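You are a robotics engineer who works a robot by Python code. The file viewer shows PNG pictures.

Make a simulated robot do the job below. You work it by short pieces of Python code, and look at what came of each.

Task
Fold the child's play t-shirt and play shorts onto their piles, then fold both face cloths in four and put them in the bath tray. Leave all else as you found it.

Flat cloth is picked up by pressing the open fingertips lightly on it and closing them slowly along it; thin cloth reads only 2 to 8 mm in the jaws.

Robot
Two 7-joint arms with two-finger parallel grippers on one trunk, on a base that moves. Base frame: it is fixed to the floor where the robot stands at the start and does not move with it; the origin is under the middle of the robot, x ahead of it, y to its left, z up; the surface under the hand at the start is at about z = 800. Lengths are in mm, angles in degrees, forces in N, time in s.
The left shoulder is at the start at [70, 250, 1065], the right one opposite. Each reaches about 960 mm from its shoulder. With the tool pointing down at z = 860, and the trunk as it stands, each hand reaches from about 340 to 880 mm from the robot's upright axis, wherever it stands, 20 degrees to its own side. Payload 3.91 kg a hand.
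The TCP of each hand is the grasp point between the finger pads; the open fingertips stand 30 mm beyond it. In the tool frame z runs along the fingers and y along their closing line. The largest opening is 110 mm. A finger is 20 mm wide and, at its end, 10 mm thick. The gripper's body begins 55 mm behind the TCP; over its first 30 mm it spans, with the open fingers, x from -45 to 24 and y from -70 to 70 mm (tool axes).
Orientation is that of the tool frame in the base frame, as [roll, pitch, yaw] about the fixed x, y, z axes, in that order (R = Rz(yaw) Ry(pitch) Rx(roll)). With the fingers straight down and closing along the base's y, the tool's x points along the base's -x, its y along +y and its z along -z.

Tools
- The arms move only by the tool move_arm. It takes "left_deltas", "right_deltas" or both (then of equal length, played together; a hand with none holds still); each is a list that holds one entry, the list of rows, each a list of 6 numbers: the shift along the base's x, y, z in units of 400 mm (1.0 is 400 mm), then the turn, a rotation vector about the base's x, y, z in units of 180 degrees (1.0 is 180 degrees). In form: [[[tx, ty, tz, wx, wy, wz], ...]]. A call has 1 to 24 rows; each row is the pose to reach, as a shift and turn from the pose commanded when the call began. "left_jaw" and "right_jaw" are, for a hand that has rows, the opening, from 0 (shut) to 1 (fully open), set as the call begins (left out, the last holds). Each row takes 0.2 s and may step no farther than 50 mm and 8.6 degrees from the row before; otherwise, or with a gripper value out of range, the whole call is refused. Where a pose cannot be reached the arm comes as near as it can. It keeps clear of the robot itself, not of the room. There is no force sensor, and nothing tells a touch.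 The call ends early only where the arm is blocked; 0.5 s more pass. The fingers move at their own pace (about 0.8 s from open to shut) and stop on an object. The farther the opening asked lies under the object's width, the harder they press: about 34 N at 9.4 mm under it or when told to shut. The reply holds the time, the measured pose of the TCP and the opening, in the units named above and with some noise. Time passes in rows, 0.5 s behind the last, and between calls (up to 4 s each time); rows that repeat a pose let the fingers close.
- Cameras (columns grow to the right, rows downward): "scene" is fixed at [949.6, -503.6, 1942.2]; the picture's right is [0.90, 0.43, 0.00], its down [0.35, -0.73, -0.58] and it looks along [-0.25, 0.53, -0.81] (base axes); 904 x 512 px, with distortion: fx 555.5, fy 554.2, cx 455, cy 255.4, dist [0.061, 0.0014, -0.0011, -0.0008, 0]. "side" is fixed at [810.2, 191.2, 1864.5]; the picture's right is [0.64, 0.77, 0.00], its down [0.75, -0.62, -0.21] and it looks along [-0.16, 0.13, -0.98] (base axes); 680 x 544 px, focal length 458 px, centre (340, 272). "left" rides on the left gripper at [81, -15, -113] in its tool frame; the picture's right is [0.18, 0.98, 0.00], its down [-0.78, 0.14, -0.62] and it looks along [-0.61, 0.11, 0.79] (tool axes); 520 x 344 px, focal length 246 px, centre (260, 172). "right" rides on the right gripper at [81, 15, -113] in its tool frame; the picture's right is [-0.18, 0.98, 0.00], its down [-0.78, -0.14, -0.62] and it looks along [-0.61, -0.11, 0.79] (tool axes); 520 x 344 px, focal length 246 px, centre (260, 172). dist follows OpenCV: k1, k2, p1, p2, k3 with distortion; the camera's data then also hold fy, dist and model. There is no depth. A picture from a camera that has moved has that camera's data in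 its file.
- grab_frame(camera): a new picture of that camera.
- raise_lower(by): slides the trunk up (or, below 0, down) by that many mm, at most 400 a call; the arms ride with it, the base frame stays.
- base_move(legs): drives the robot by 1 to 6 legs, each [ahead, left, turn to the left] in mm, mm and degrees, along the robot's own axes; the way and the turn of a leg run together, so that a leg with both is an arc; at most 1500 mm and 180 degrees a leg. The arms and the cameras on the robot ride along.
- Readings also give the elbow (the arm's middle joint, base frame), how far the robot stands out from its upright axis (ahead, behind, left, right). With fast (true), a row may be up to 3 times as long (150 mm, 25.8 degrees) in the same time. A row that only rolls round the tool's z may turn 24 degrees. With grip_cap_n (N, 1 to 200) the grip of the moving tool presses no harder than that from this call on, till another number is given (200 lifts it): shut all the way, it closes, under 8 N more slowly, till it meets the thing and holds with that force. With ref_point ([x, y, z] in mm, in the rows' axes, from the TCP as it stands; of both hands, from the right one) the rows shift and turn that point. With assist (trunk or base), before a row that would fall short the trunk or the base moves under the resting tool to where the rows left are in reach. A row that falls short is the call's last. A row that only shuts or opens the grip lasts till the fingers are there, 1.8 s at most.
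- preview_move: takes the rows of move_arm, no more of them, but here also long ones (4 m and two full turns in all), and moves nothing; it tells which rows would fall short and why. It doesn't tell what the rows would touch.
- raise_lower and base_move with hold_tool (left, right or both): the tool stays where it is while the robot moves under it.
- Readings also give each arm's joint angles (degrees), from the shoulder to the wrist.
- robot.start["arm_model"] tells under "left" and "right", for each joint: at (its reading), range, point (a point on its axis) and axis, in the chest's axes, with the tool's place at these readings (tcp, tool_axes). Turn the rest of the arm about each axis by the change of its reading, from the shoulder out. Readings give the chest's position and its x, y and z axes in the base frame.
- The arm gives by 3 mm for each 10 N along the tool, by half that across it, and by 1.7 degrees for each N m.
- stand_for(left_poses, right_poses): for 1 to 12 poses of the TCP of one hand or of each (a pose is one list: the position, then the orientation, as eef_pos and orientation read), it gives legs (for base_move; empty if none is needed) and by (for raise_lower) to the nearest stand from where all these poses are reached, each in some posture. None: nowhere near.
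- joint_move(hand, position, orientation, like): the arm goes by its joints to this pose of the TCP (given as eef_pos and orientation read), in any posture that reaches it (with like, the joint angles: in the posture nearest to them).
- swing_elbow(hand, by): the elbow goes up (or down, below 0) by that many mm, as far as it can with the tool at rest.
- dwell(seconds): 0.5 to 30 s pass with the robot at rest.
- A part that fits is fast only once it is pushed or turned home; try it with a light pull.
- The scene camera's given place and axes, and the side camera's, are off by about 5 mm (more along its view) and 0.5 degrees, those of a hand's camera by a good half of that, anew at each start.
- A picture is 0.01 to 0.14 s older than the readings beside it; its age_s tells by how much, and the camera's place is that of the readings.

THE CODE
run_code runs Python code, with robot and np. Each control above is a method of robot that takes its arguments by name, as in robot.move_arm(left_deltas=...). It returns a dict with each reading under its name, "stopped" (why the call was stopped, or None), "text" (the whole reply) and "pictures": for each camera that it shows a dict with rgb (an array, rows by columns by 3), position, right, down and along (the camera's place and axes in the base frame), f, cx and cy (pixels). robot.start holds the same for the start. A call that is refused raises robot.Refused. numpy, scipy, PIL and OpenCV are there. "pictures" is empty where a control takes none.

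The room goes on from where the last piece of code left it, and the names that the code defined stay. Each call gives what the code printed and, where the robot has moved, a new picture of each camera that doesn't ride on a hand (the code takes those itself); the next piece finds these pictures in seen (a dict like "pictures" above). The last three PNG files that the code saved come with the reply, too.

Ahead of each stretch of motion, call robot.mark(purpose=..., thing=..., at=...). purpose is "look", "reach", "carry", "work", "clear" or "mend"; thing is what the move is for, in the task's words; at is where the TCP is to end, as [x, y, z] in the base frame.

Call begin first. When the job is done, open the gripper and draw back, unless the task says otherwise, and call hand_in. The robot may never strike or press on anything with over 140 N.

Request:
begin()

```text
The code runs in /workdir/runs/start0.
t: 0.0
left_eef_pos: [389.9, 426.9, 963.7]
left_orientation: [180.0, -0.1, -180.0]
left_finger_gap: 110.2
left_joint angles: [31.7, 80.9, -10.8, 128.3, 97.0, -111.3, 43.0]
left_elbow: [121.1, 642.4, 1016.6]
right_eef_pos: [540.8, 61.8, 950.2]
right_orientation: [-179.9, 0.0, -180.0]
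right_finger_gap: 110.0
right_joint angles: [77.6, 5.2, -63.2, 91.5, 76.9, -115.3, 80.3]
right_elbow: [459.4, -272.8, 988.1]
trunk travel left (down, up): [-500.0, 440.0]
robot x, y, heading: [-1.7, -0.8, 0.1]
stands out: [587.0, 290.0, 726.0, 338.0]
chest position: [3.1, 2.2, 1064.8]
chest axes: [[1.0, 0.0, -0.0033], [0.0, 1.0, -0.0019], [0.0033, 0.0019, 1.0]]
at 0 s; pictures: scene, side
```

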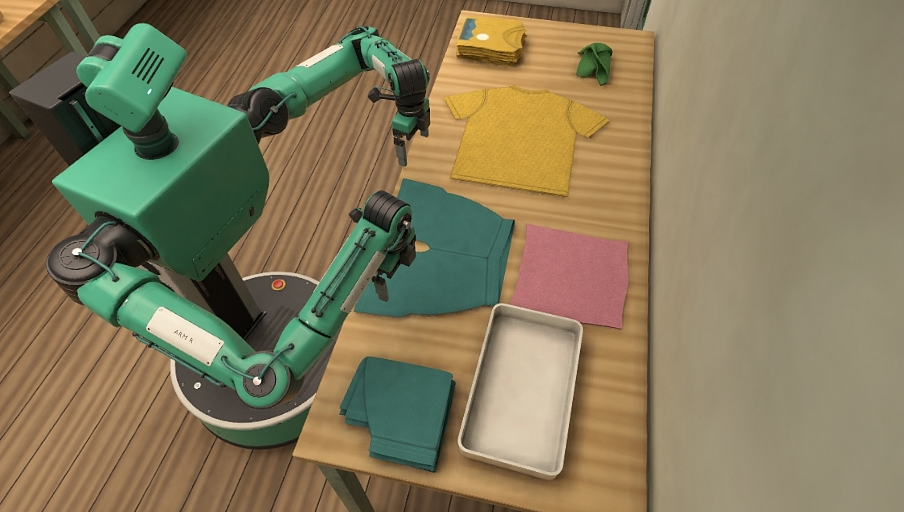

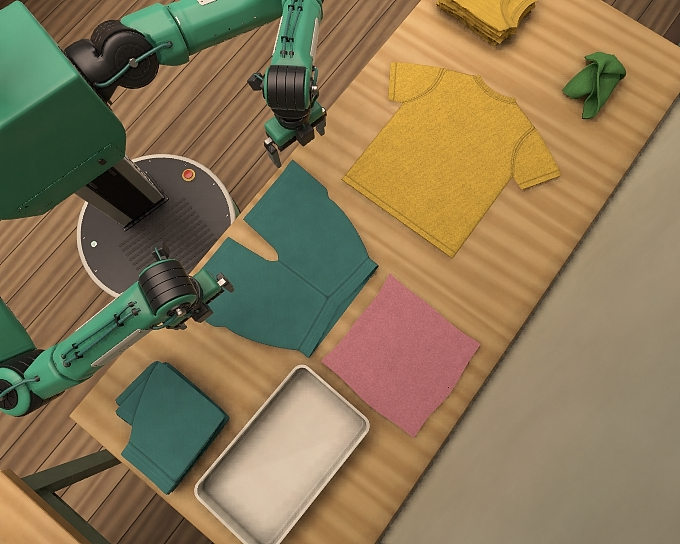

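```python
import numpy as np, cv2
from PIL import Image
print(robot.start.keys())
for k,v in robot.start.items():
    if k not in('pictures','text'): print(k,v)
P=robot.start['pictures']
for k,v in P.items():
    print(k,{a:(b if a!='rgb' else b.shape) for a,b in v.items()})
```

```text
dict_keys(['stopped', 'text', 't', 'left_eef_pos', 'left_orientation', 'left_finger_gap', 'left_joint angles', 'left_elbow', 'right_eef_pos', 'right_orientation', 'right_finger_gap', 'right_joint angles', 'right_elbow', 'trunk travel left (down, up)', 'robot x, y, heading', 'stands out', 'chest position', 'chest axes', 'pictures', 'arm_model'])
stopped None
t 0.0
left_eef_pos [389.9, 426.9, 963.7]
left_orientation [180.0, -0.1, -180.0]
left_finger_gap 110.2
left_joint angles [31.7, 80.9, -10.8, 128.3, 97.0, -111.3, 43.0]
left_elbow [121.1, 642.4, 1016.6]
right_eef_pos [540.8, 61.8, 950.2]
right_orientation [-179.9, 0.0, -180.0]
right_finger_gap 110.0
right_joint angles [77.6, 5.2, -63.2, 91.5, 76.9, -115.3, 80.3]
right_elbow [459.4, -272.8, 988.1]
trunk travel left (down, up) [-500.0, 440.0]
robot x, y, heading [-1.7, -0.8, 0.1]
stands out [587.0, 290.0, 726.0, 338.0]
chest position [3.1, 2.2, 1064.8]
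chest axes [[1.0, 0.0, -0.0033], [0.0, 1.0, -0.0019], [0.0033, 0.0019, 1.0]]
arm_model {'left': {'at': [31.66, 80.92, -10.82, 128.31, 97.04, -111.3, 42.98], 'range': [[-66.0, 170.0], [-23.0, 147.0], [-147.0, 147.0], [2.0, 144.0], [-164.0, 164.0], [-115.0, 115.0], [-172.0, 172.0]], 'point': [[66.5, 172.4, 0.9], [66.5, 248.0, 1.0], [76.4, 366.5, -14.8], [118.4, 642.5, -44.6], [211.8, 582.3, 1.0], [382.8, 422.3, 92.8], [383.1, 422.4, 37.8]], 'axis': [[0.0, -1.0, -0.0019], [0.8494, -0.001, 0.5277], [-0.0833, -0.9877, 0.1322], [0.3524, -0.1533, -0.9232], [-0.6798, 0.636, -0.3651], [-0.6815, -0.7318, -0.0058], [-0.0054, -0.003, 1.0]], 'slides': [False, False, False, False, False, False, False], 'tcp': [383.8, 422.8, -97.2], 'tool_axes': [[-1.0, -0.0004, -0.0054], [-0.0004, 1.0, 0.003], [0.0054, 0.003, -1.0]]}, 'right': {'at': [77.64, 5.24, -63.22, 91.52, 76.91, -115.3, 80.33], 'range': [[-66.0, 170.0], [-23.0, 147.0], [-147.0, 147.0], [2.0, 144.0], [-164.0, 164.0], [-115.0, 115.0], [-172.0, 172.0]], 'point': [[66.5, -176.4, 0.2], [66.5, -252.0, 0.1], [183.3, -262.9, -25.1], [459.3, -270.6, -75.5], [496.5, -166.5, -28.5], [533.9, 57.5, 79.8], [534.3, 57.6, 24.8]], 'axis': [[0.0, -1.0, -0.0019], [-0.2108, 0.0018, -0.9775], [0.9735, -0.0908, -0.2101], [0.148, -0.4503, 0.8805], [0.1488, 0.8903, 0.4304], [0.9859, -0.1675, 0.0057], [0.0062, 0.0023, -1.0]], 'slides': [False, False, False, False, False, False, False], 'tcp': [535.1, 57.9, -110.2], 'tool_axes': [[-1.0, -0.0005, -0.0062], [-0.0005, 1.0, 0.0023], [0.0062, 0.0023, -1.0]]}}
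scene {'position': array([ 949.6, -503.6, 1942.2]), 'right': array([0.903 , 0.4296, 0.    ]), 'down': array([ 0.3488, -0.733 , -0.584 ]), 'along': array([-0.2509,  0.5273, -0.8118]), 'f': 555.5, 'cx': 455.0, 'cy': 255.4, 'fy': 554.2, 'dist': array([ 0.061 ,  0.0014, -0.0011, -0.0008,  0.    ]), 'model': 'radial', 'age_s': 0.026, 'rgb': (512, 904, 3)}
right {'position': array([ 461.7,   76.9, 1061.7]), 'right': array([ 0.178 ,  0.9841, -0.0011]), 'down': array([ 0.7763, -0.1398,  0.6147]), 'along': array([ 0.6046, -0.1102, -0.7888]), 'f': 245.5, 'cx': 260.0, 'cy': 172.0, 'age_s': 0.03, 'rgb': (344, 520, 3)}
left {'position': array([ 308.4,  412.8, 1076. ]), 'right': array([-1.78e-01,  9.84e-01, -8.00e-04]), 'down': array([0.7768, 0.1409, 0.6137]), 'along': array([ 0.604 ,  0.1086, -0.7895]), 'f': 245.5, 'cx': 260.0, 'cy': 172.0, 'age_s': 0.025, 'rgb': (344, 520, 3)}
side {'position': array([ 810.2,  191.2, 1864.5]), 'right': array([0.6378, 0.7702, 0.    ]), 'down': array([ 0.7535, -0.6239, -0.2072]), 'along': array([-0.1596,  0.1322, -0.9783]), 'f': 457.6, 'cx': 340.0, 'cy': 272.0, 'age_s': 0.03, 'rgb': (544, 680, 3)}
at 0 s; pictures: none, as the robot has not moved
```

```python
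from PIL import ImageDraw
def proj(c,X):
    X=np.asarray(X,float); d=X-c['position']
    z=d@c['along']; x=d@c['right']/z; y=d@c['down']/z
    if 'dist' in c:
        k1,k2,p1,p2,k3=c['dist']; r2=x*x+y*y; s=1+k1*r2+k2*r2**2+k3*r2**3
        x,y=x*s+2*p1*x*y+p2*(r2+2*x*x), y*s+p1*(r2+2*y*y)+2*p2*x*y
    return np.stack([c['cx']+c['f']*x, c['cy']+c.get('fy',c['f'])*y],-1)
def ray(c,u,v):
    x=(u-c['cx'])/c['f']; y=(v-c['cy'])/c.get('fy',c['f'])
    if 'dist' in c:
        x,y=cv2.undistortPoints(np.array([[[x,y]]],float),np.eye(3),np.array(c['dist']))[0,0]
    d=c['along']+x*c['right']+y*c['down']; return d/np.linalg.norm(d)
def back(c,u,v,z=800):
    d=ray(c,u,v); return c['position']+d*(z-c['position'][2])/d[2]
def tri(obs):
    A=np.zeros((3,3));b=np.zeros(3)
    for c,u,v in obs:
        d=ray(c,u,v);M=np.eye(3)-np.outer(d,d);A+=M;b+=M@c['position']
    X=np.linalg.solve(A,b)
    return X,[np.round(proj(c,X)-[u,v],1) for c,u,v in obs]
def ortho(c,x0,x1,y0,y1,z=800,s=1.0,grid=50,lines=True):
    # up = +x, left = +y
    W=int((y1-y0)*s);H=int((x1-x0)*s)
    yy=y1-(np.arange(W)+.5)/s; xx=x1-(np.arange(H)+.5)/s
    Y,X=np.meshgrid(yy,xx); Pp=np.stack([X,Y,np.full_like(X,z)],-1)
    uv=proj(c,Pp).astype(np.float32)
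    bad=((Pp-c['position'])@c['along'])<=1
    uv[bad]=-100
    im=cv2.remap(c['rgb'],uv[...,0],uv[...,1],cv2.INTER_CUBIC)
    im=Image.fromarray(im);d=ImageDraw.Draw(im,'RGBA')
    if grid:
        for x in range(int(np.ceil(x0/grid))*grid,int(x1)+1,grid):
            r=(x1-x)*s
            if lines: d.line([(0,r),(W,r)],fill=(255,255,255,60 if x%100 else 110))
            d.text((2,r-10),str(x),fill=(255,255,255,255))
        for y in range(int(np.ceil(y0/grid))*grid,int(y1)+1,grid):
            q=(y1-y)*s
            if lines: d.line([(q,0),(q,H)],fill=(255,255,255,60 if y%100 else 110))
            if s*grid>=40 or y%100==0: d.text((q+2,2),str(y),fill=(255,255,255,255))
    return im
def crop(c,u0,v0,u1,v1,k=4):
    return Image.fromarray(c['rgb'][v0:v1,u0:u1]).resize(((u1-u0)*k,(v1-v0)*k),Image.BICUBIC)
ortho(P['scene'],250,1200,-550,1500,s=0.9).save('o_scene.png')
ortho(P['side'],250,1200,-550,1500,s=0.9).save('o_side.png')
Image.fromarray(np.hstack([P['left']['rgb'],P['right']['rgb']])).resize((2080,688),Image.BICUBIC).save('hands.png')
```

```text
at 0 s; pictures: o_scene.png, o_side.png
```

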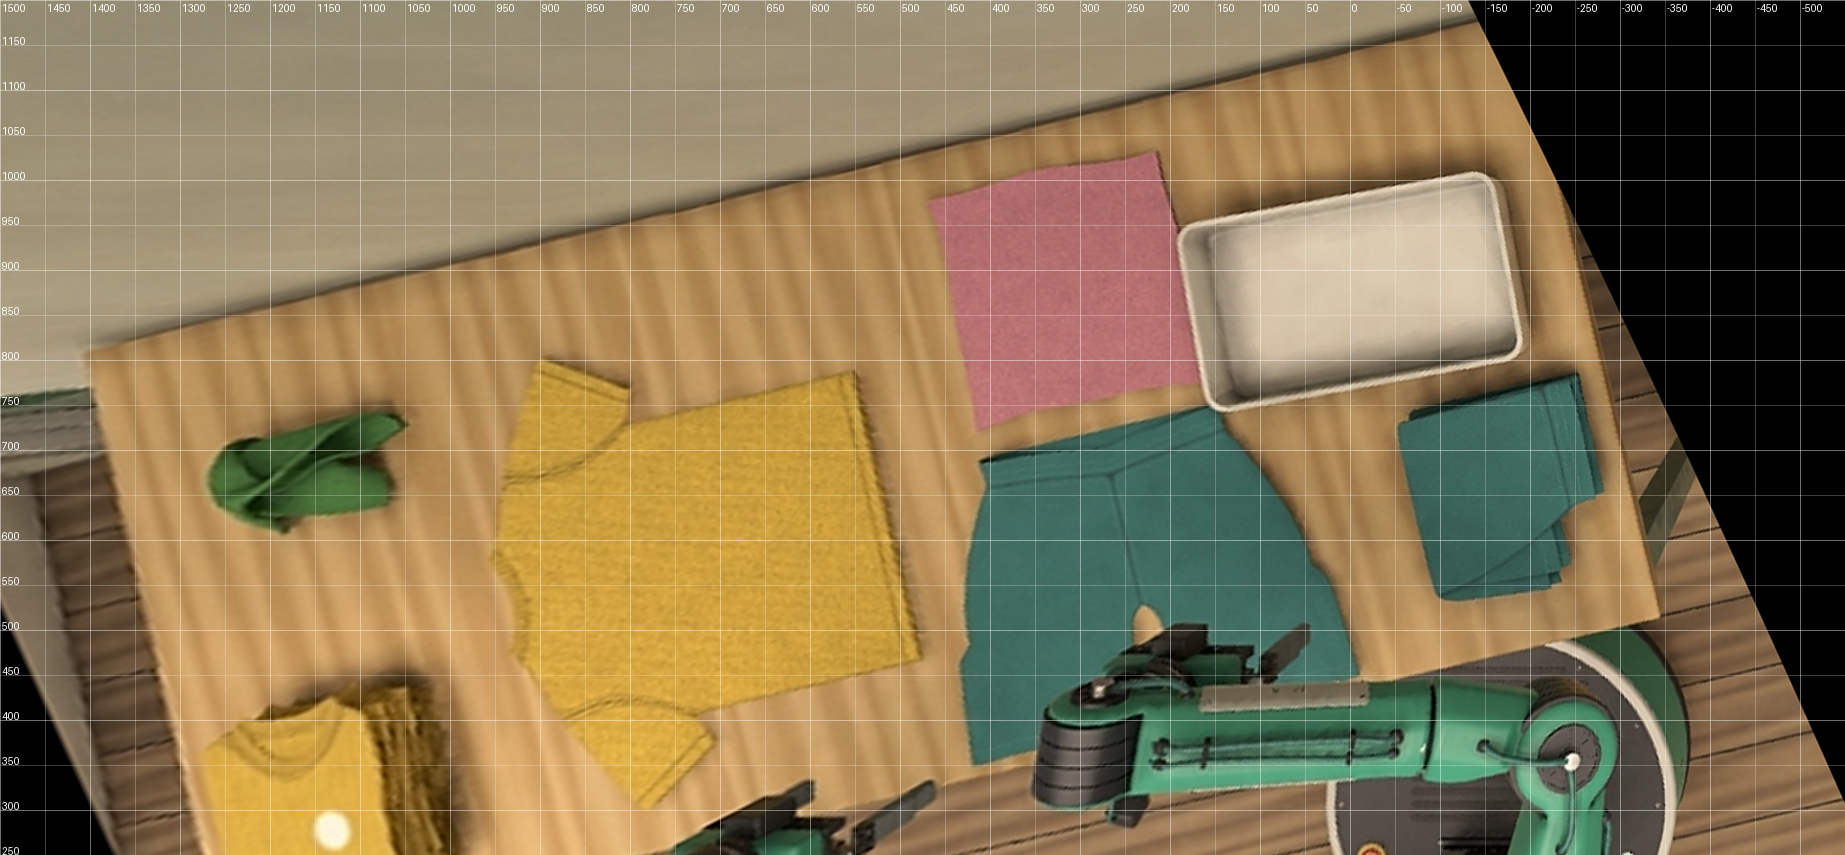

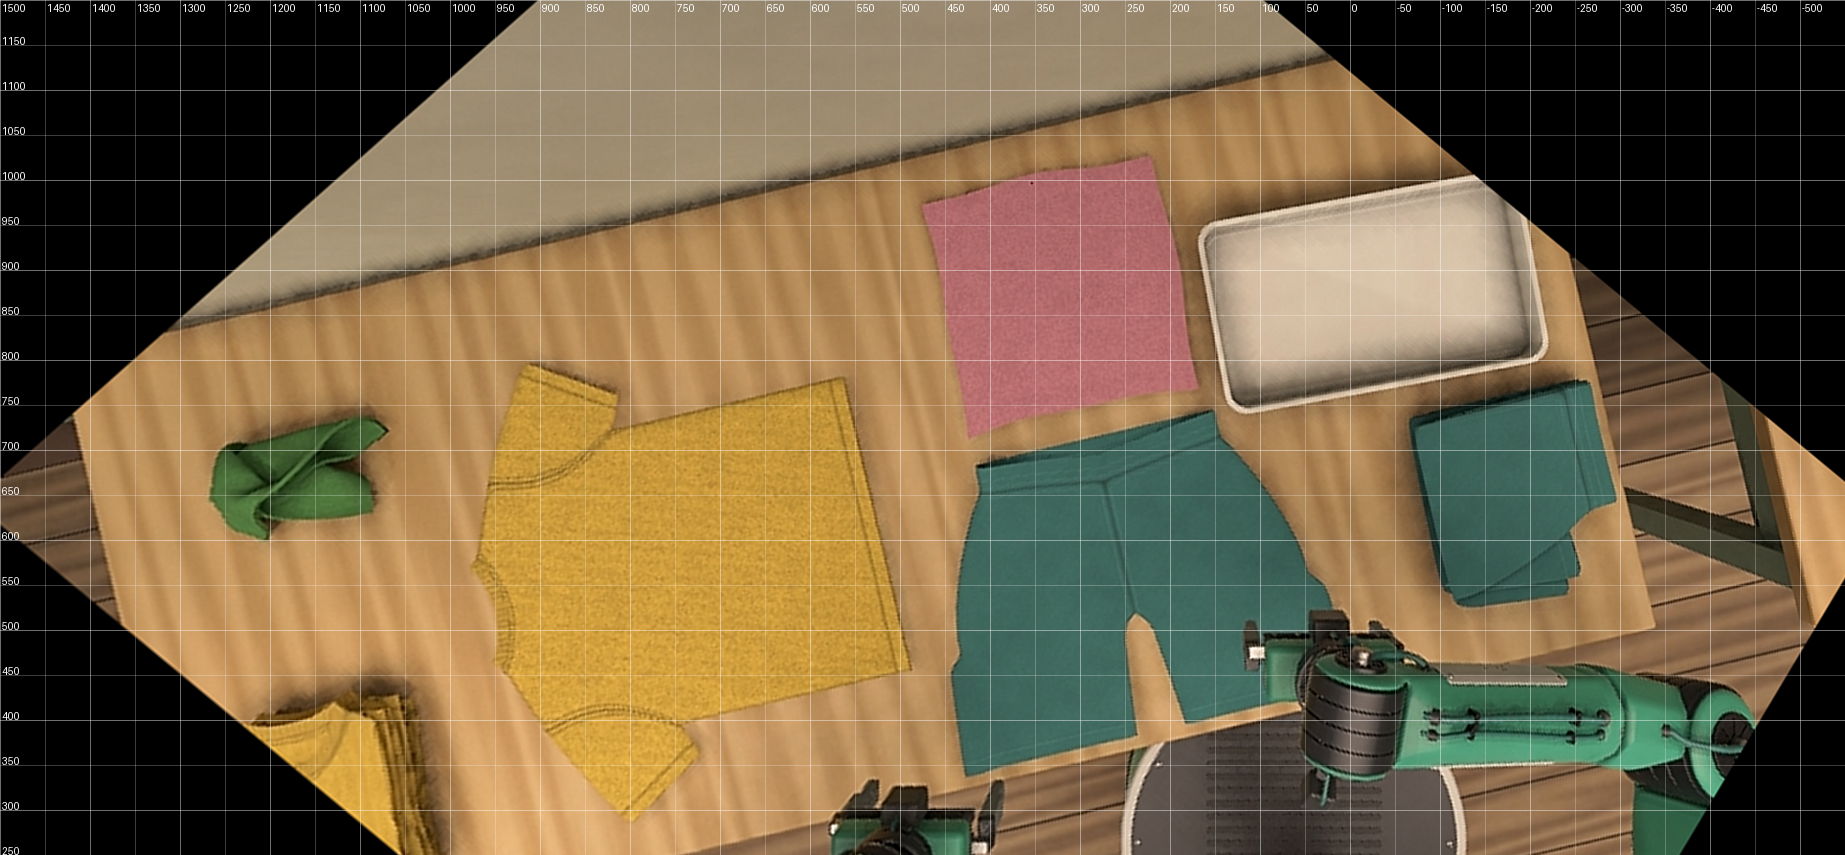

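```python
Image.fromarray(np.hstack([P['left']['rgb'],P['right']['rgb']])).resize((2080,688),Image.BICUBIC).save('hands2.png')
a=crop(P['scene'],430,0,650,110,7); a.save('c1.png')
a=crop(P['scene'],310,330,490,490,5); b=crop(P['side'],90,340,250,500,5)
im=Image.new('RGB',(1700,800)); im.paste(a,(0,0)); im.paste(b,(900,0)); im.save('c2.png')
```

```text
at 0 s; pictures: c1.png, c2.png
```

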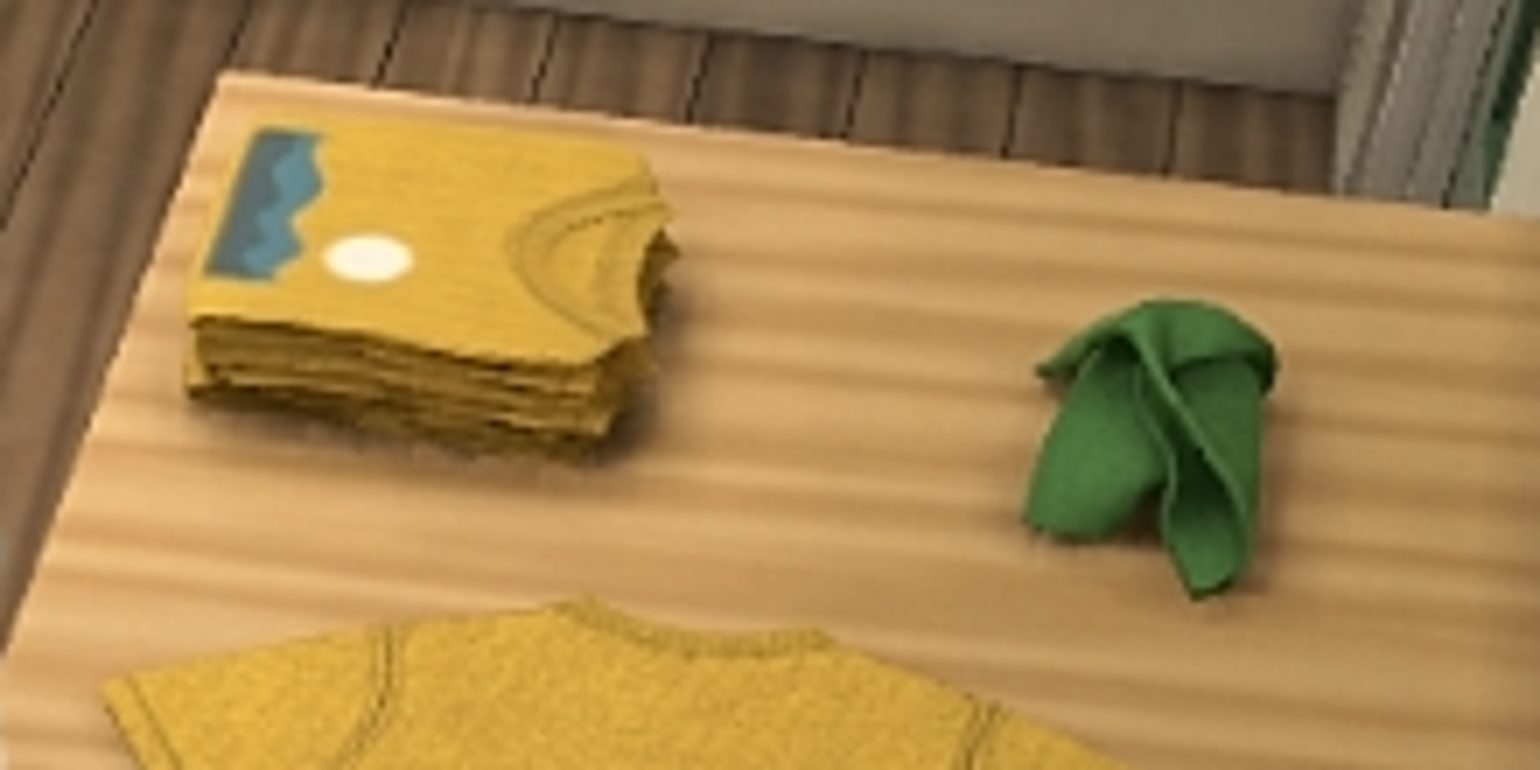

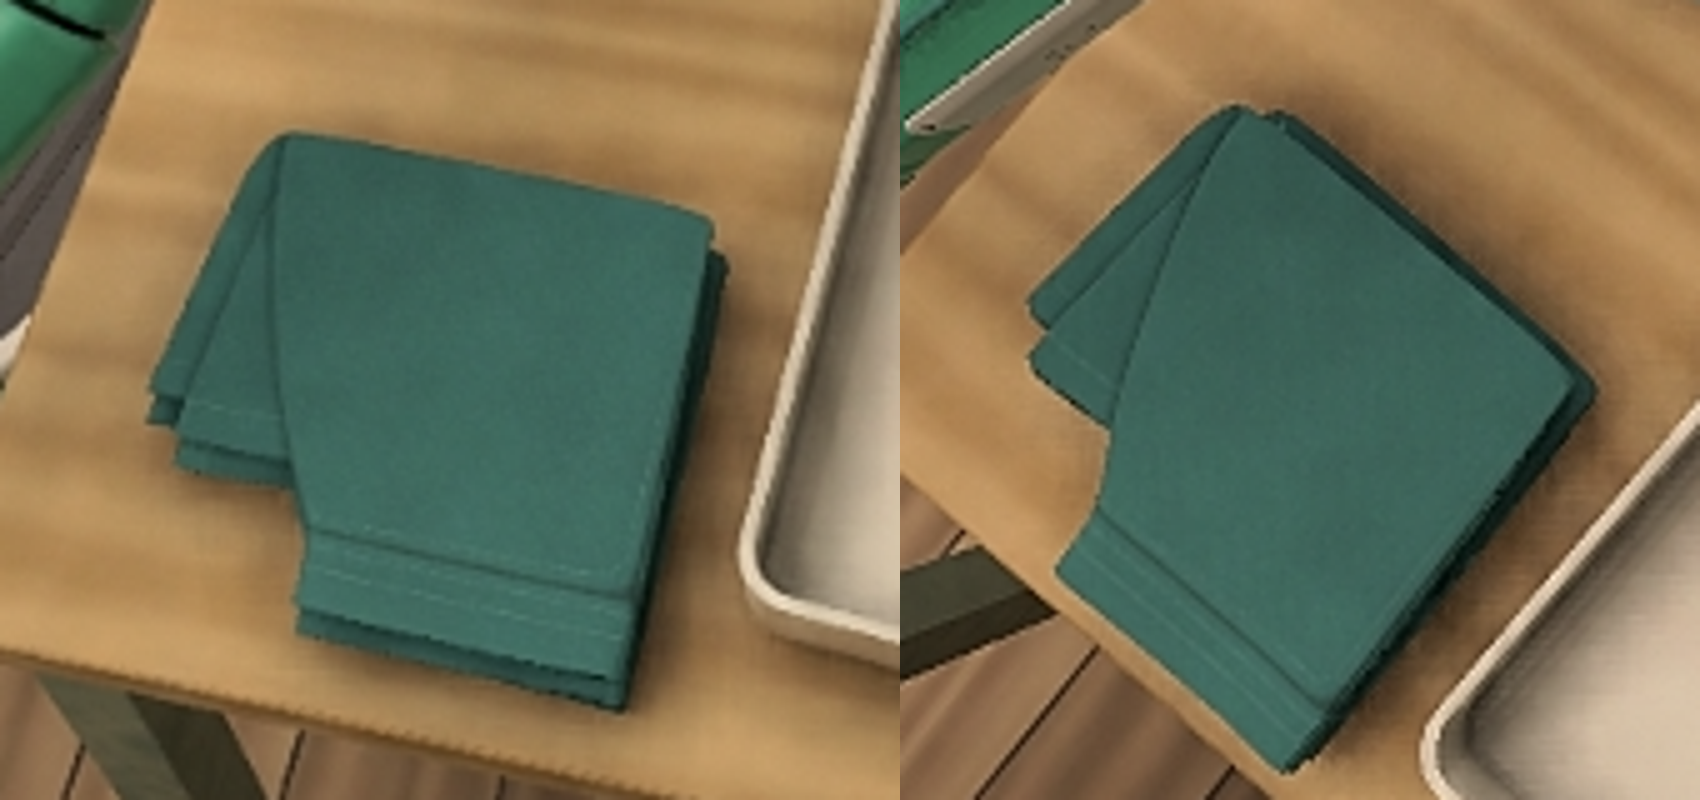

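```python
Image.fromarray(P['left']['rgb']).resize((1300,860),Image.BICUBIC).save('hl.png')
Image.fromarray(P['right']['rgb']).resize((1300,860),Image.BICUBIC).save('hr.png')
```

```text
at 0 s; pictures: hl.png, hr.png
```

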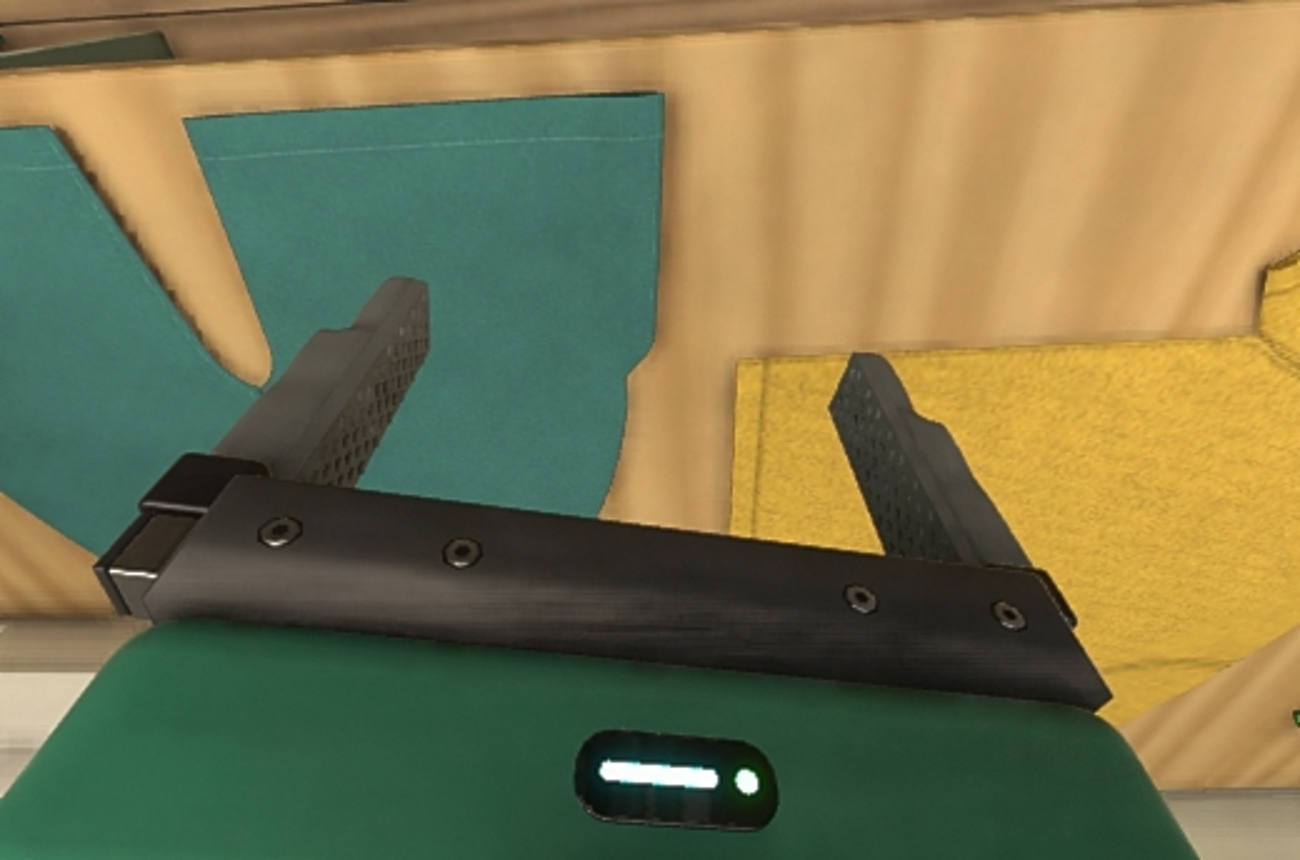

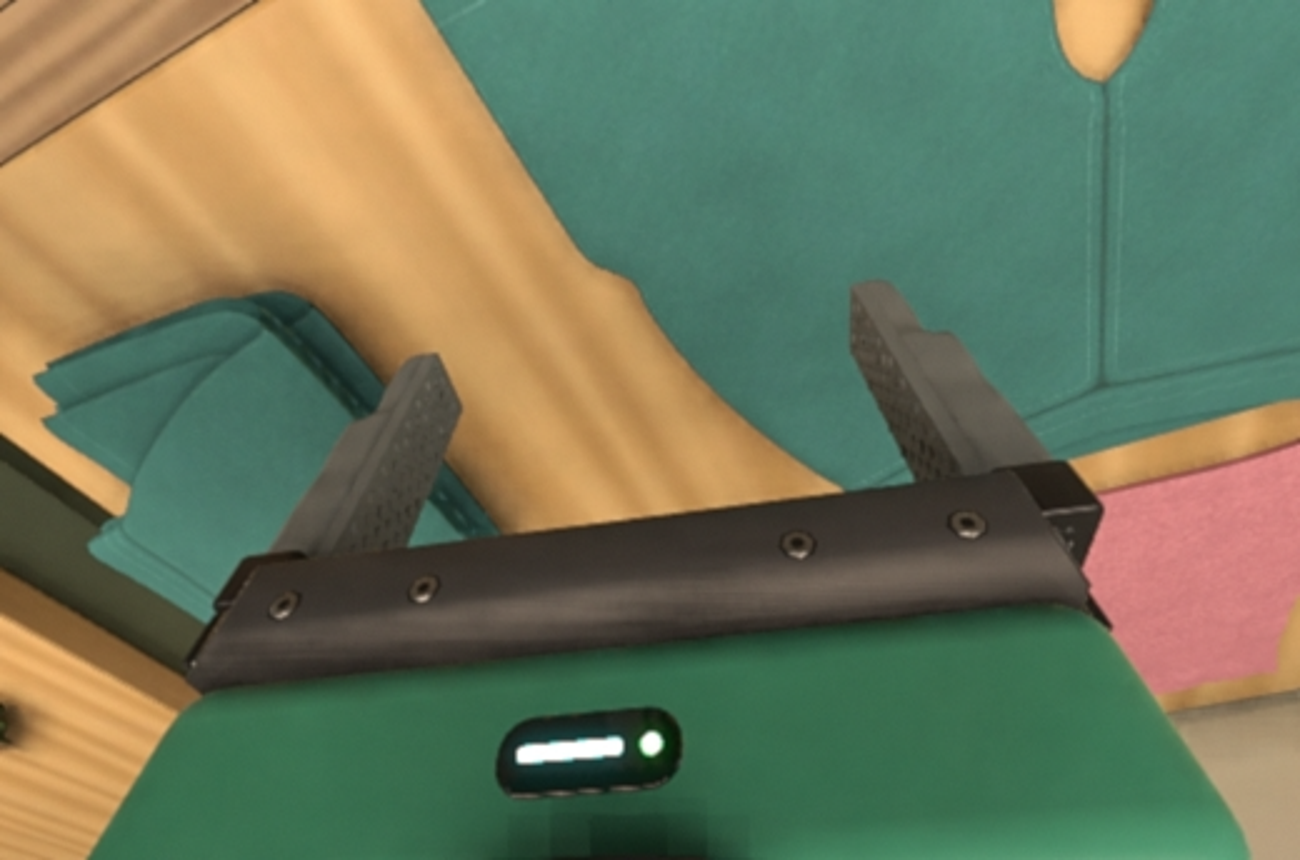

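```python
def gcrop(c,u0,v0,u1,v1,k=5,g=10):
    im=crop(c,u0,v0,u1,v1,k); d=ImageDraw.Draw(im,'RGBA')
    for u in range((u0//g+1)*g,u1,g):
        d.line([((u-u0+.5)*k,0),((u-u0+.5)*k,im.size[1])],fill=(255,255,255,50)); d.text(((u-u0+.5)*k+2,2),str(u),fill=(255,255,255,255))
    for v in range((v0//g+1)*g,v1,g):
        d.line([(0,(v-v0+.5)*k),(im.size[0],(v-v0+.5)*k)],fill=(255,255,255,50)); d.text((2,(v-v0+.5)*k-10),str(v),fill=(255,255,255,255))
    return im
gcrop(P['scene'],380,70,660,340,5).save('g1.png')
gcrop(P['side'],210,140,500,445,5).save('g2.png')
gcrop(P['side'],330,0,680,270,4).save('g3.png')
```

```text
at 0 s; pictures: g1.png, g2.png, g3.png
```

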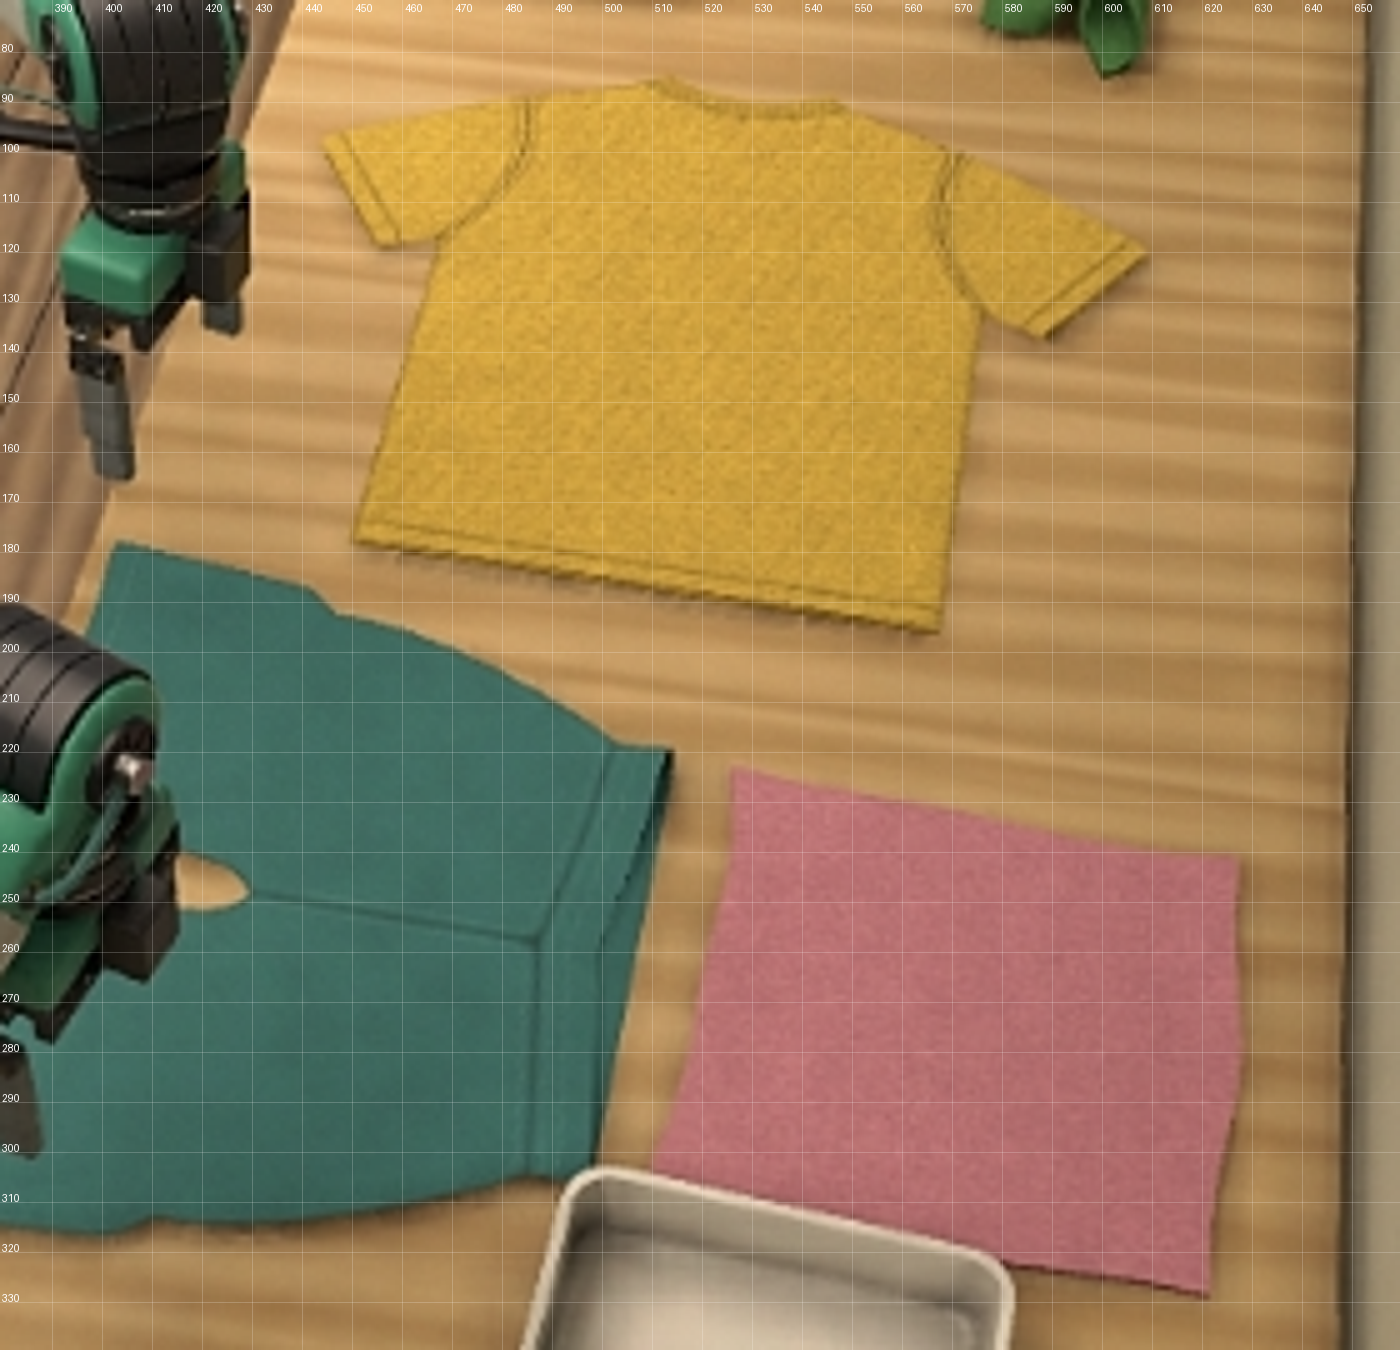

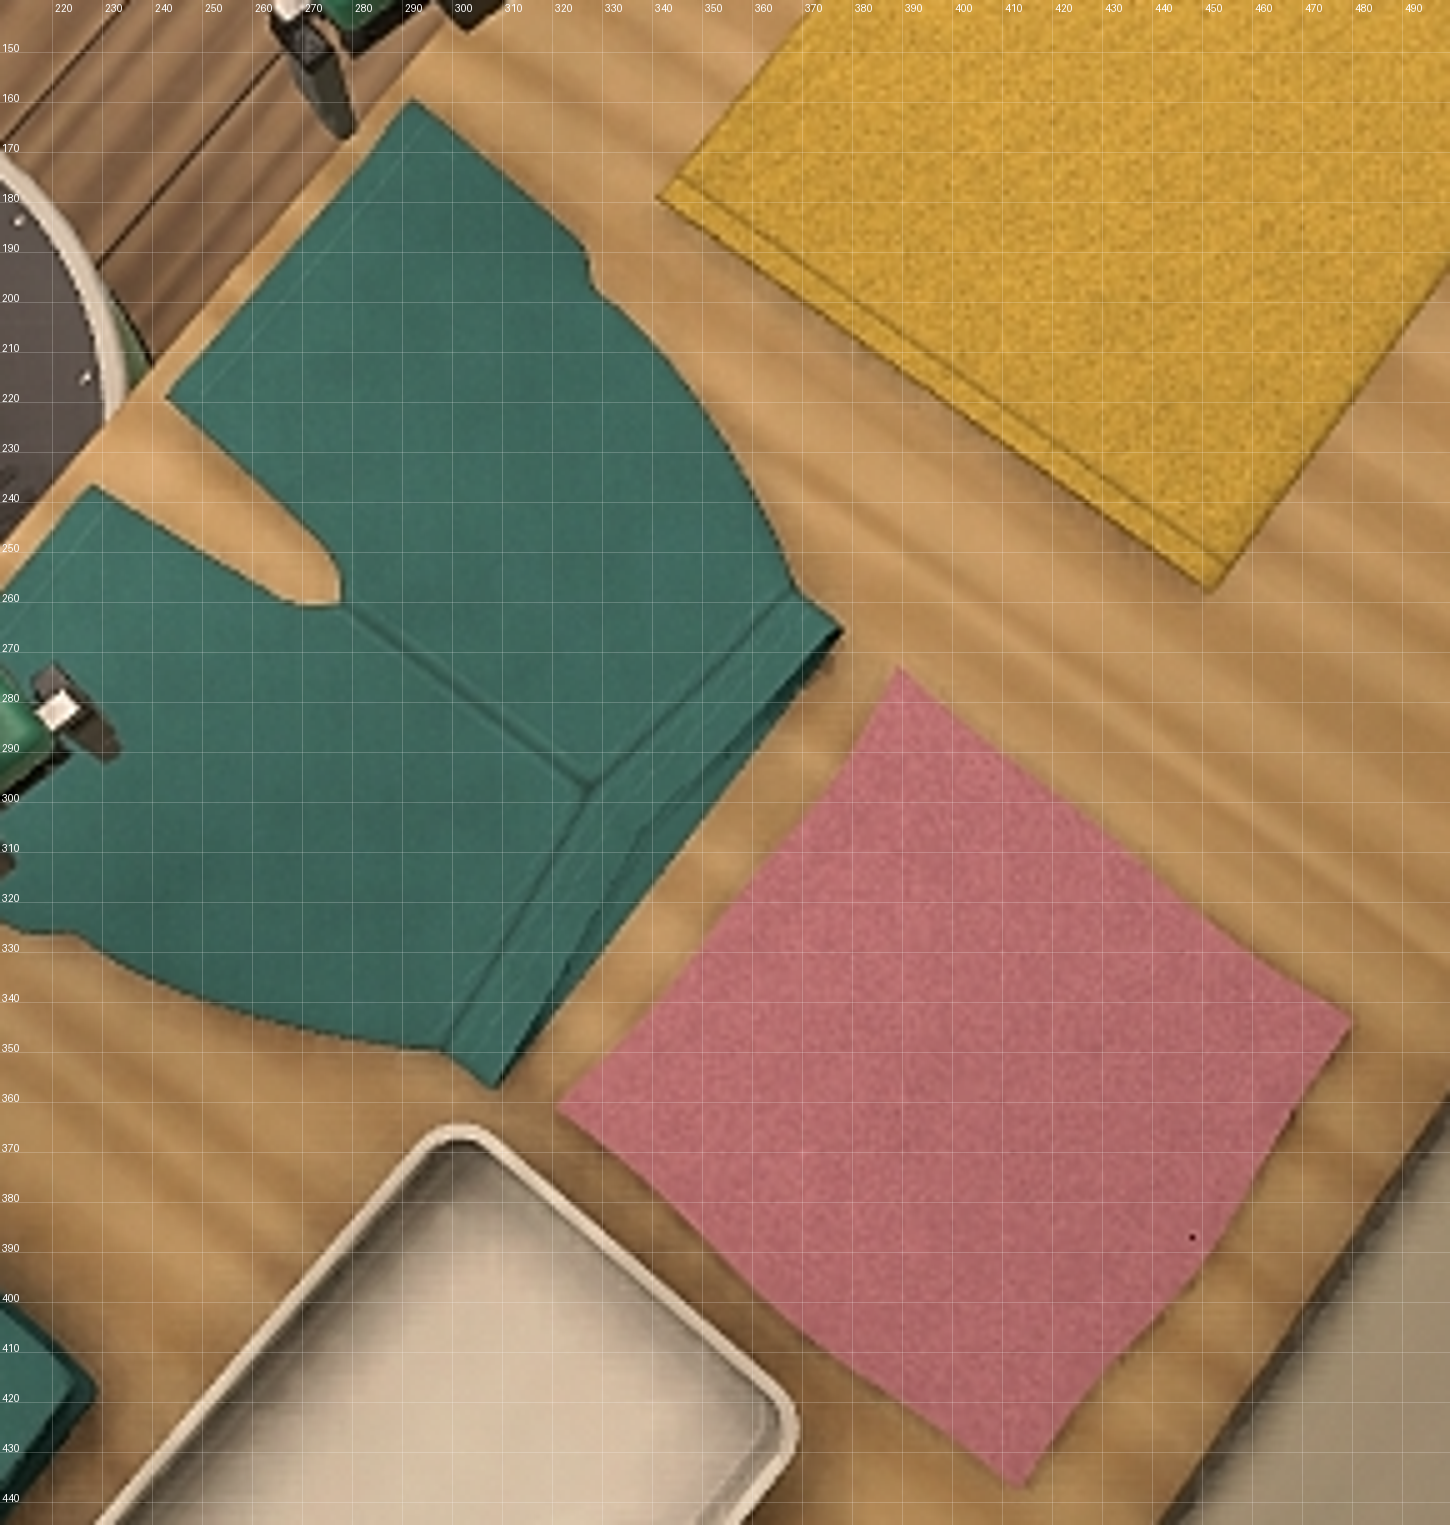

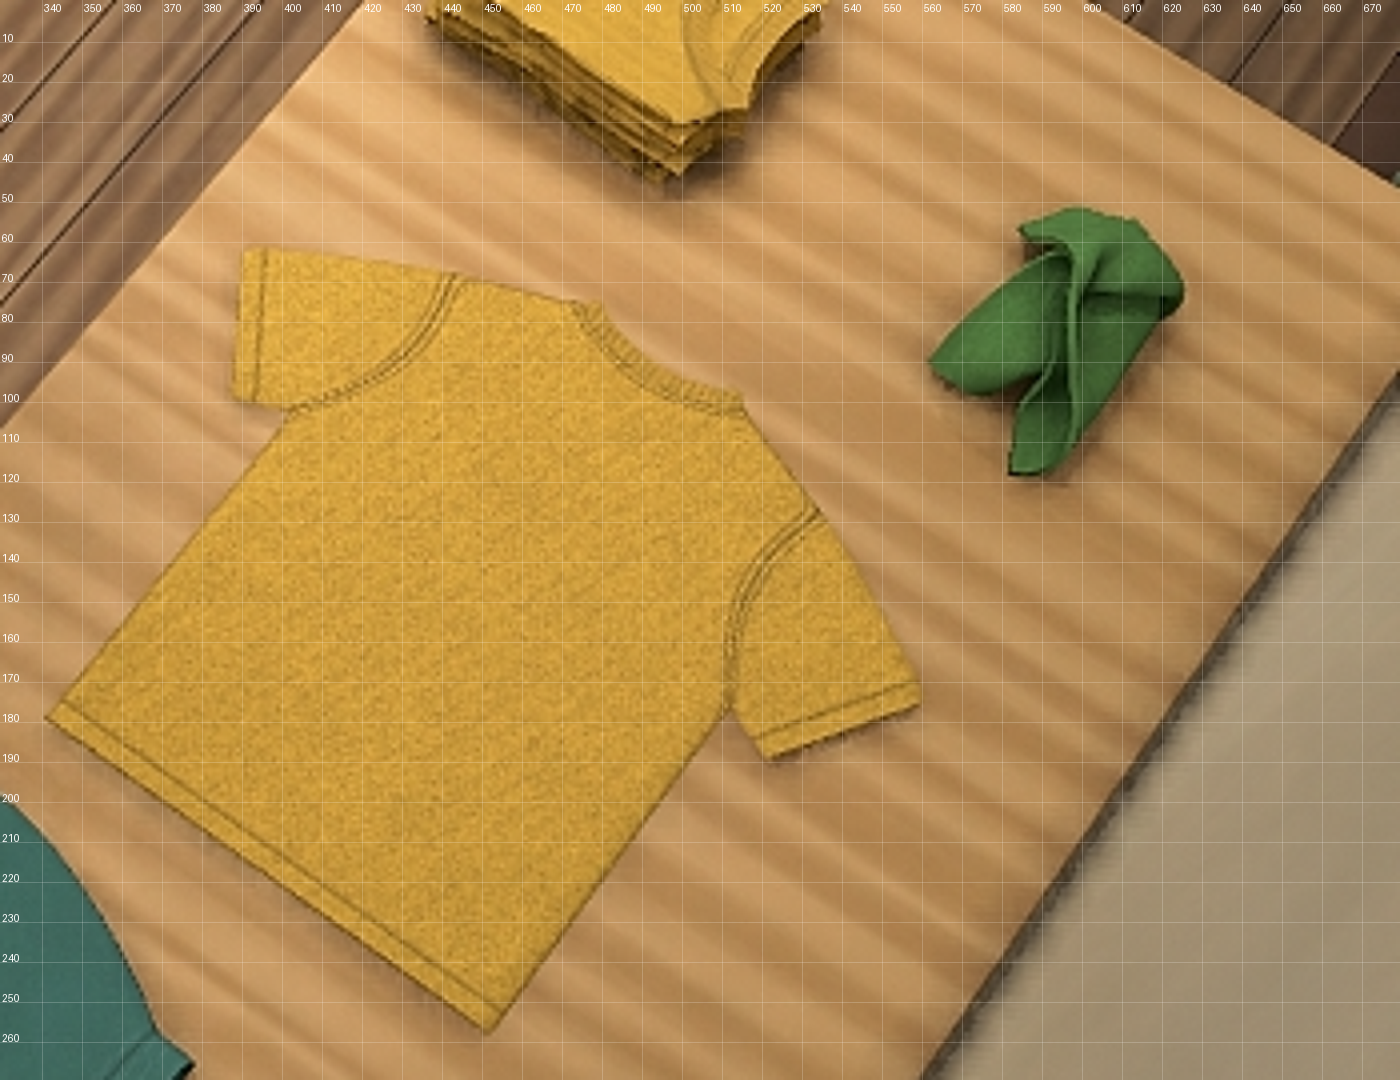

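```python
from scipy.optimize import least_squares
from scipy.spatial.transform import Rotation as Rot
S=lambda a,b:('scene',380+a/5-.5,70+b/5-.5)
D=lambda a,b:('side',210+a/5-.5,140+b/5-.5)
D2=lambda a,b:('side',330+a/4-.5,b/4-.5)
Lh=lambda a,b:('left',a/2.5-.5,b/2.5-.5)
Rh=lambda a,b:('right',a/2.5-.5,b/2.5-.5)
pts={'hemN':[S(352,541),D(655,198),Lh(737,360)],'hemF':[S(939,632),D(1210,592)],
'slNt':[S(323,140),D2(243,250)],'slNb':[S(378,247),D2(231,400),Lh(1266,268)],'slFt':[S(1148,255),D2(921,703)],'slFb':[S(1044,339),D2(769,759)],
'shLo':[S(116,540),D(411,98),Lh(664,93)],'shLi':[D(165,397),Lh(185,118)],'shRi':[D(92,484),Lh(50,126)],
'crotch':[S(250,891),D(341,603),Lh(262,390),Rh(1102,82)],'wseam':[S(539,939),D(592,790),Rh(1102,385)],'wL':[S(674,749),D(844,629)],
'pNL':[S(731,765),D(899,665)],'pFL':[S(1241,858),D(1353,1020)],'pFR':[S(1210,1295),D(1019,1491)]}
for k,o in pts.items():
    X,e=tri([(P[c],u,v) for c,u,v in o]); print(k,X.round(1),e)
cams=['scene','side','left','right']
def adj(c,p):
    c=dict(c); R=Rot.from_rotvec(np.radians(p[3:6])).as_matrix()
    c['position']=c['position']+p[:3]
    for a in('right','down','along'): c[a]=R@c[a]
    return c
names=list(pts)
X0=np.array([tri([(P[c],u,v) for c,u,v in pts[k]])[0] for k in names])
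def res(q):
    cp=q[:24].reshape(4,6); zt=q[24]; X=q[25:].reshape(-1,3); r=[]
    C={n:adj(P[n],cp[i]) for i,n in enumerate(cams)}
    for k,x in zip(names,X):
        for c,u,v in pts[k]: r+=list((proj(C[c],x)-[u-.0,v-.0])/0.5)
        r.append((x[2]-zt-(2 if k[0]=='p' else 4))/1.2)
    for i in range(4):
        s=1 if i<2 else .55
        r+=list(cp[i,:3]/(4*s))+list(cp[i,3:]/(.4*s))
    return np.array(r)
sol=least_squares(res,np.r_[np.zeros(24),800,X0.ravel()])
q=sol.x; print(q[:24].reshape(4,6).round(2),q[24],sol.cost)
cov=np.linalg.inv(sol.jac.T@sol.jac); print('sd z',cov[24,24]**.5)
for k,x in zip(names,q[25:].reshape(-1,3)): print(k,x.round(1))
CP={n:q[:24].reshape(4,6)[i] for i,n in enumerate(cams)}
```

```text
hemN [462.  484.4 798.7] [array([-0.5, -2.3]), array([1. , 2.6]), array([-1. , -2.8])]
hemF [782.2 570.5 779. ] [array([-1. , -0.1]), array([0.9, 0.6])]
slNt [278.7 812.4 773. ] [array([-1.6, -0.9]), array([1.4, 1.8])]
slNb [369.2 716.1 798.5] [array([-0.2, -2.5]), array([0.4, 2.6]), array([-1.1, -3. ])]
slFt [796.8 935.8 767.5] [array([-0.5,  0. ]), array([0.5, 0.3])]
slFb [762.1 832.  770.9] [array([-0.5, -0. ]), array([0.5, 0.3])]
shLo [345.5 423.2 803.5] [array([-0.1, -2. ]), array([1.2, 2.8]), array([-1.1, -5.5])]
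shLi [389.3 238.2 809.5] [array([1.4, 0.2]), array([-3.5, -2.7])]
shRi [402.  184.6 809.5] [array([1.3, 0.3]), array([-3.8, -2.6])]
crotch [525.9 236.6 800.6] [array([ 0.3, -1.5]), array([1. , 2.6]), array([-2., -2.]), array([ 2.2, -4. ])]
wseam [670.1 271.2 800.5] [array([-0.5, -1.4]), array([0.3, 2.2]), array([ 0.4, -2. ])]
wL [684.  417.6 793.6] [array([-0.9, -0.2]), array([0.8, 0.7])]
pNL [713.2 428.7 783.1] [array([-1. , -0.2]), array([0.8, 0.7])]
pFL [975.9 480.3 786.4] [array([-0.9,  0. ]), array([0.8, 0.5])]
pFR [1031.5  221.8  788.9] [array([-0.6, -0. ]), array([0.5, 0.4])]
[[ 2.68 -3.28  0.02  0.36  0.02  0.05]
 [ 0.19  2.1  -3.06 -0.08 -0.39  0.1 ]
 [ 0.13 -0.98 -0.77  0.02 -0.07 -0.1 ]
 [-1.    1.34  1.69  0.12 -0.    0.  ]] 798.1974134083708 13.947706208360302
sd z 2.329243518642001
hemN [465.1 484.7 801.2]
hemF [787.6 560.7 802. ]
slNt [297.1 791.6 802.1]
slNb [372.6 715.4 801.5]
slFt [802.2 909.4 802.1]
slFb [768.5 811.  802.1]
shLo [350.  424.1 803.9]
shLi [393.5 235.6 802.2]
shRi [406.1 181.4 802.8]
crotch [528.2 238.1 801.5]
wseam [673.3 274.1 801.7]
wL [689.6 416.  803.1]
pNL [719.6 423.9 800.2]
pFL [978.6 476.8 800.6]
pFR [1034.4  221.9  800.3]
at 0 s; pictures: none, as the robot has not moved
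```

```python
TH=np.radians(13.4); EA=np.array([np.cos(TH),np.sin(TH),0]); EB=np.array([-np.sin(TH),np.cos(TH),0]); EZ=np.array([0,0,1.])
def W(a,b,z=0): return a*EA+b*EB+z*EZ
def T(X): X=np.asarray(X,float); return np.array([X@EA,X@EB,X[2]])
def fix(n,c):
    return adj(c,CP[n]) if n in('scene','side') else c
def orthoT(c,a0,a1,b0,b1,z=802,s=1.0,grid=50,lines=True,marks=[]):
    Wd=int((b1-b0)*s);H=int((a1-a0)*s)
    bb=b1-(np.arange(Wd)+.5)/s; aa=a1-(np.arange(H)+.5)/s
    B,A=np.meshgrid(bb,aa); Pp=A[...,None]*EA+B[...,None]*EB+z*EZ
    uv=proj(c,Pp).astype(np.float32)
    uv[((Pp-c['position'])@c['along'])<=1]=-100
    im=Image.fromarray(cv2.remap(c['rgb'],uv[...,0],uv[...,1],cv2.INTER_CUBIC));d=ImageDraw.Draw(im,'RGBA')
    if grid:
        for x in range(int(np.ceil(a0/grid))*grid,int(a1)+1,grid):
            r=(a1-x)*s
            if lines: d.line([(0,r),(Wd,r)],fill=(255,255,255,45 if x%100 else 90))
            d.text((2,r-10),str(x),fill=(255,255,255,255))
        for y in range(int(np.ceil(b0/grid))*grid,int(b1)+1,grid):
            q_=(b1-y)*s
            if lines: d.line([(q_,0),(q_,H)],fill=(255,255,255,45 if y%100 else 90))
            if s*grid>=40 or y%100==0: d.text((q_+2,2),str(y),fill=(255,255,255,255))
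    for m in marks:
        x,y=(b1-m[1])*s,(a1-m[0])*s; d.ellipse([x-3,y-3,x+3,y+3],fill=(255,0,0,255))
    return im
C0={n:fix(n,P[n]) for n in P}
orthoT(C0['scene'],380,1160,-560,1240,s=1).save('t_scene.png')
orthoT(C0['side'],380,1160,-560,1240,s=1).save('t_side.png')
for k,x in zip(names,q[25:].reshape(-1,3)): print(k,T(x).round(1))
# shirt pile top
for nm,o in {'shoulder':[('scene',430+590/7-.5,366/7-.5),('side',330+680/4-.5,122/4-.5)],'collar':[('scene',430+643/7-.5,335/7-.5),('side',330+747/4-.5,106/4-.5)]}.items():
    X,e=tri([(C0[c],u,v) for c,u,v in o]); print(nm,T(X).round(1),e)
for nm,o in {'waistA':[('scene',310+298/5-.5,330+602/5-.5),('side',90+(1056-900)/5-.5,340+570/5-.5)],'waistB':[('scene',310+620/5-.5,330+680/5-.5),('side',90+(1282-900)/5-.5,340+768/5-.5)],'fold':[('scene',310+710/5-.5,330+218/5-.5),('side',90+(1572-900)/5-.5,340+378/5-.5)]}.items():
    X,e=tri([(C0[c],u,v) for c,u,v in o]); print(nm,T(X).round(1),e)
```

```text
hemN [564.8 363.7 801.2]
hemF [896.1 362.9 802. ]
slNt [472.5 701.2 802.1]
slNb [528.2 609.6 801.5]
slFt [991.1 698.8 802.1]
slFb [935.5 610.8 802.1]
shLo [438.7 331.5 803.9]
shLi [437.4 138.  802.2]
shRi [437.   82.3 802.8]
crotch [569.  109.2 801.5]
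wseam [718.4 110.6 801.7]
wL [767.3 244.8 803.1]
pNL [798.2 245.6 800.2]
pFL [1062.5  237.1  800.6]
pFR [1057.7  -23.8  800.3]
shoulder [658.8 904.4 857.2] [array([-0.6, -0.2]), array([0.6, 0.6])]
collar [680.9 954.  842.8] [array([0.3, 0.1]), array([-0.3, -0.3])]
waistA [ 576.9 -420.8  837.5] [array([-0.5, -0.2]), array([0.4, 0.3])]
waistB [ 705.  -422.8  835.3] [array([-1. , -0.3]), array([0.8, 0.6])]
fold [ 699.7 -230.7  835.3] [array([-0.3, -0.1]), array([0.3, 0.2])]
at 0 s; pictures: t_scene.png, t_side.png
```

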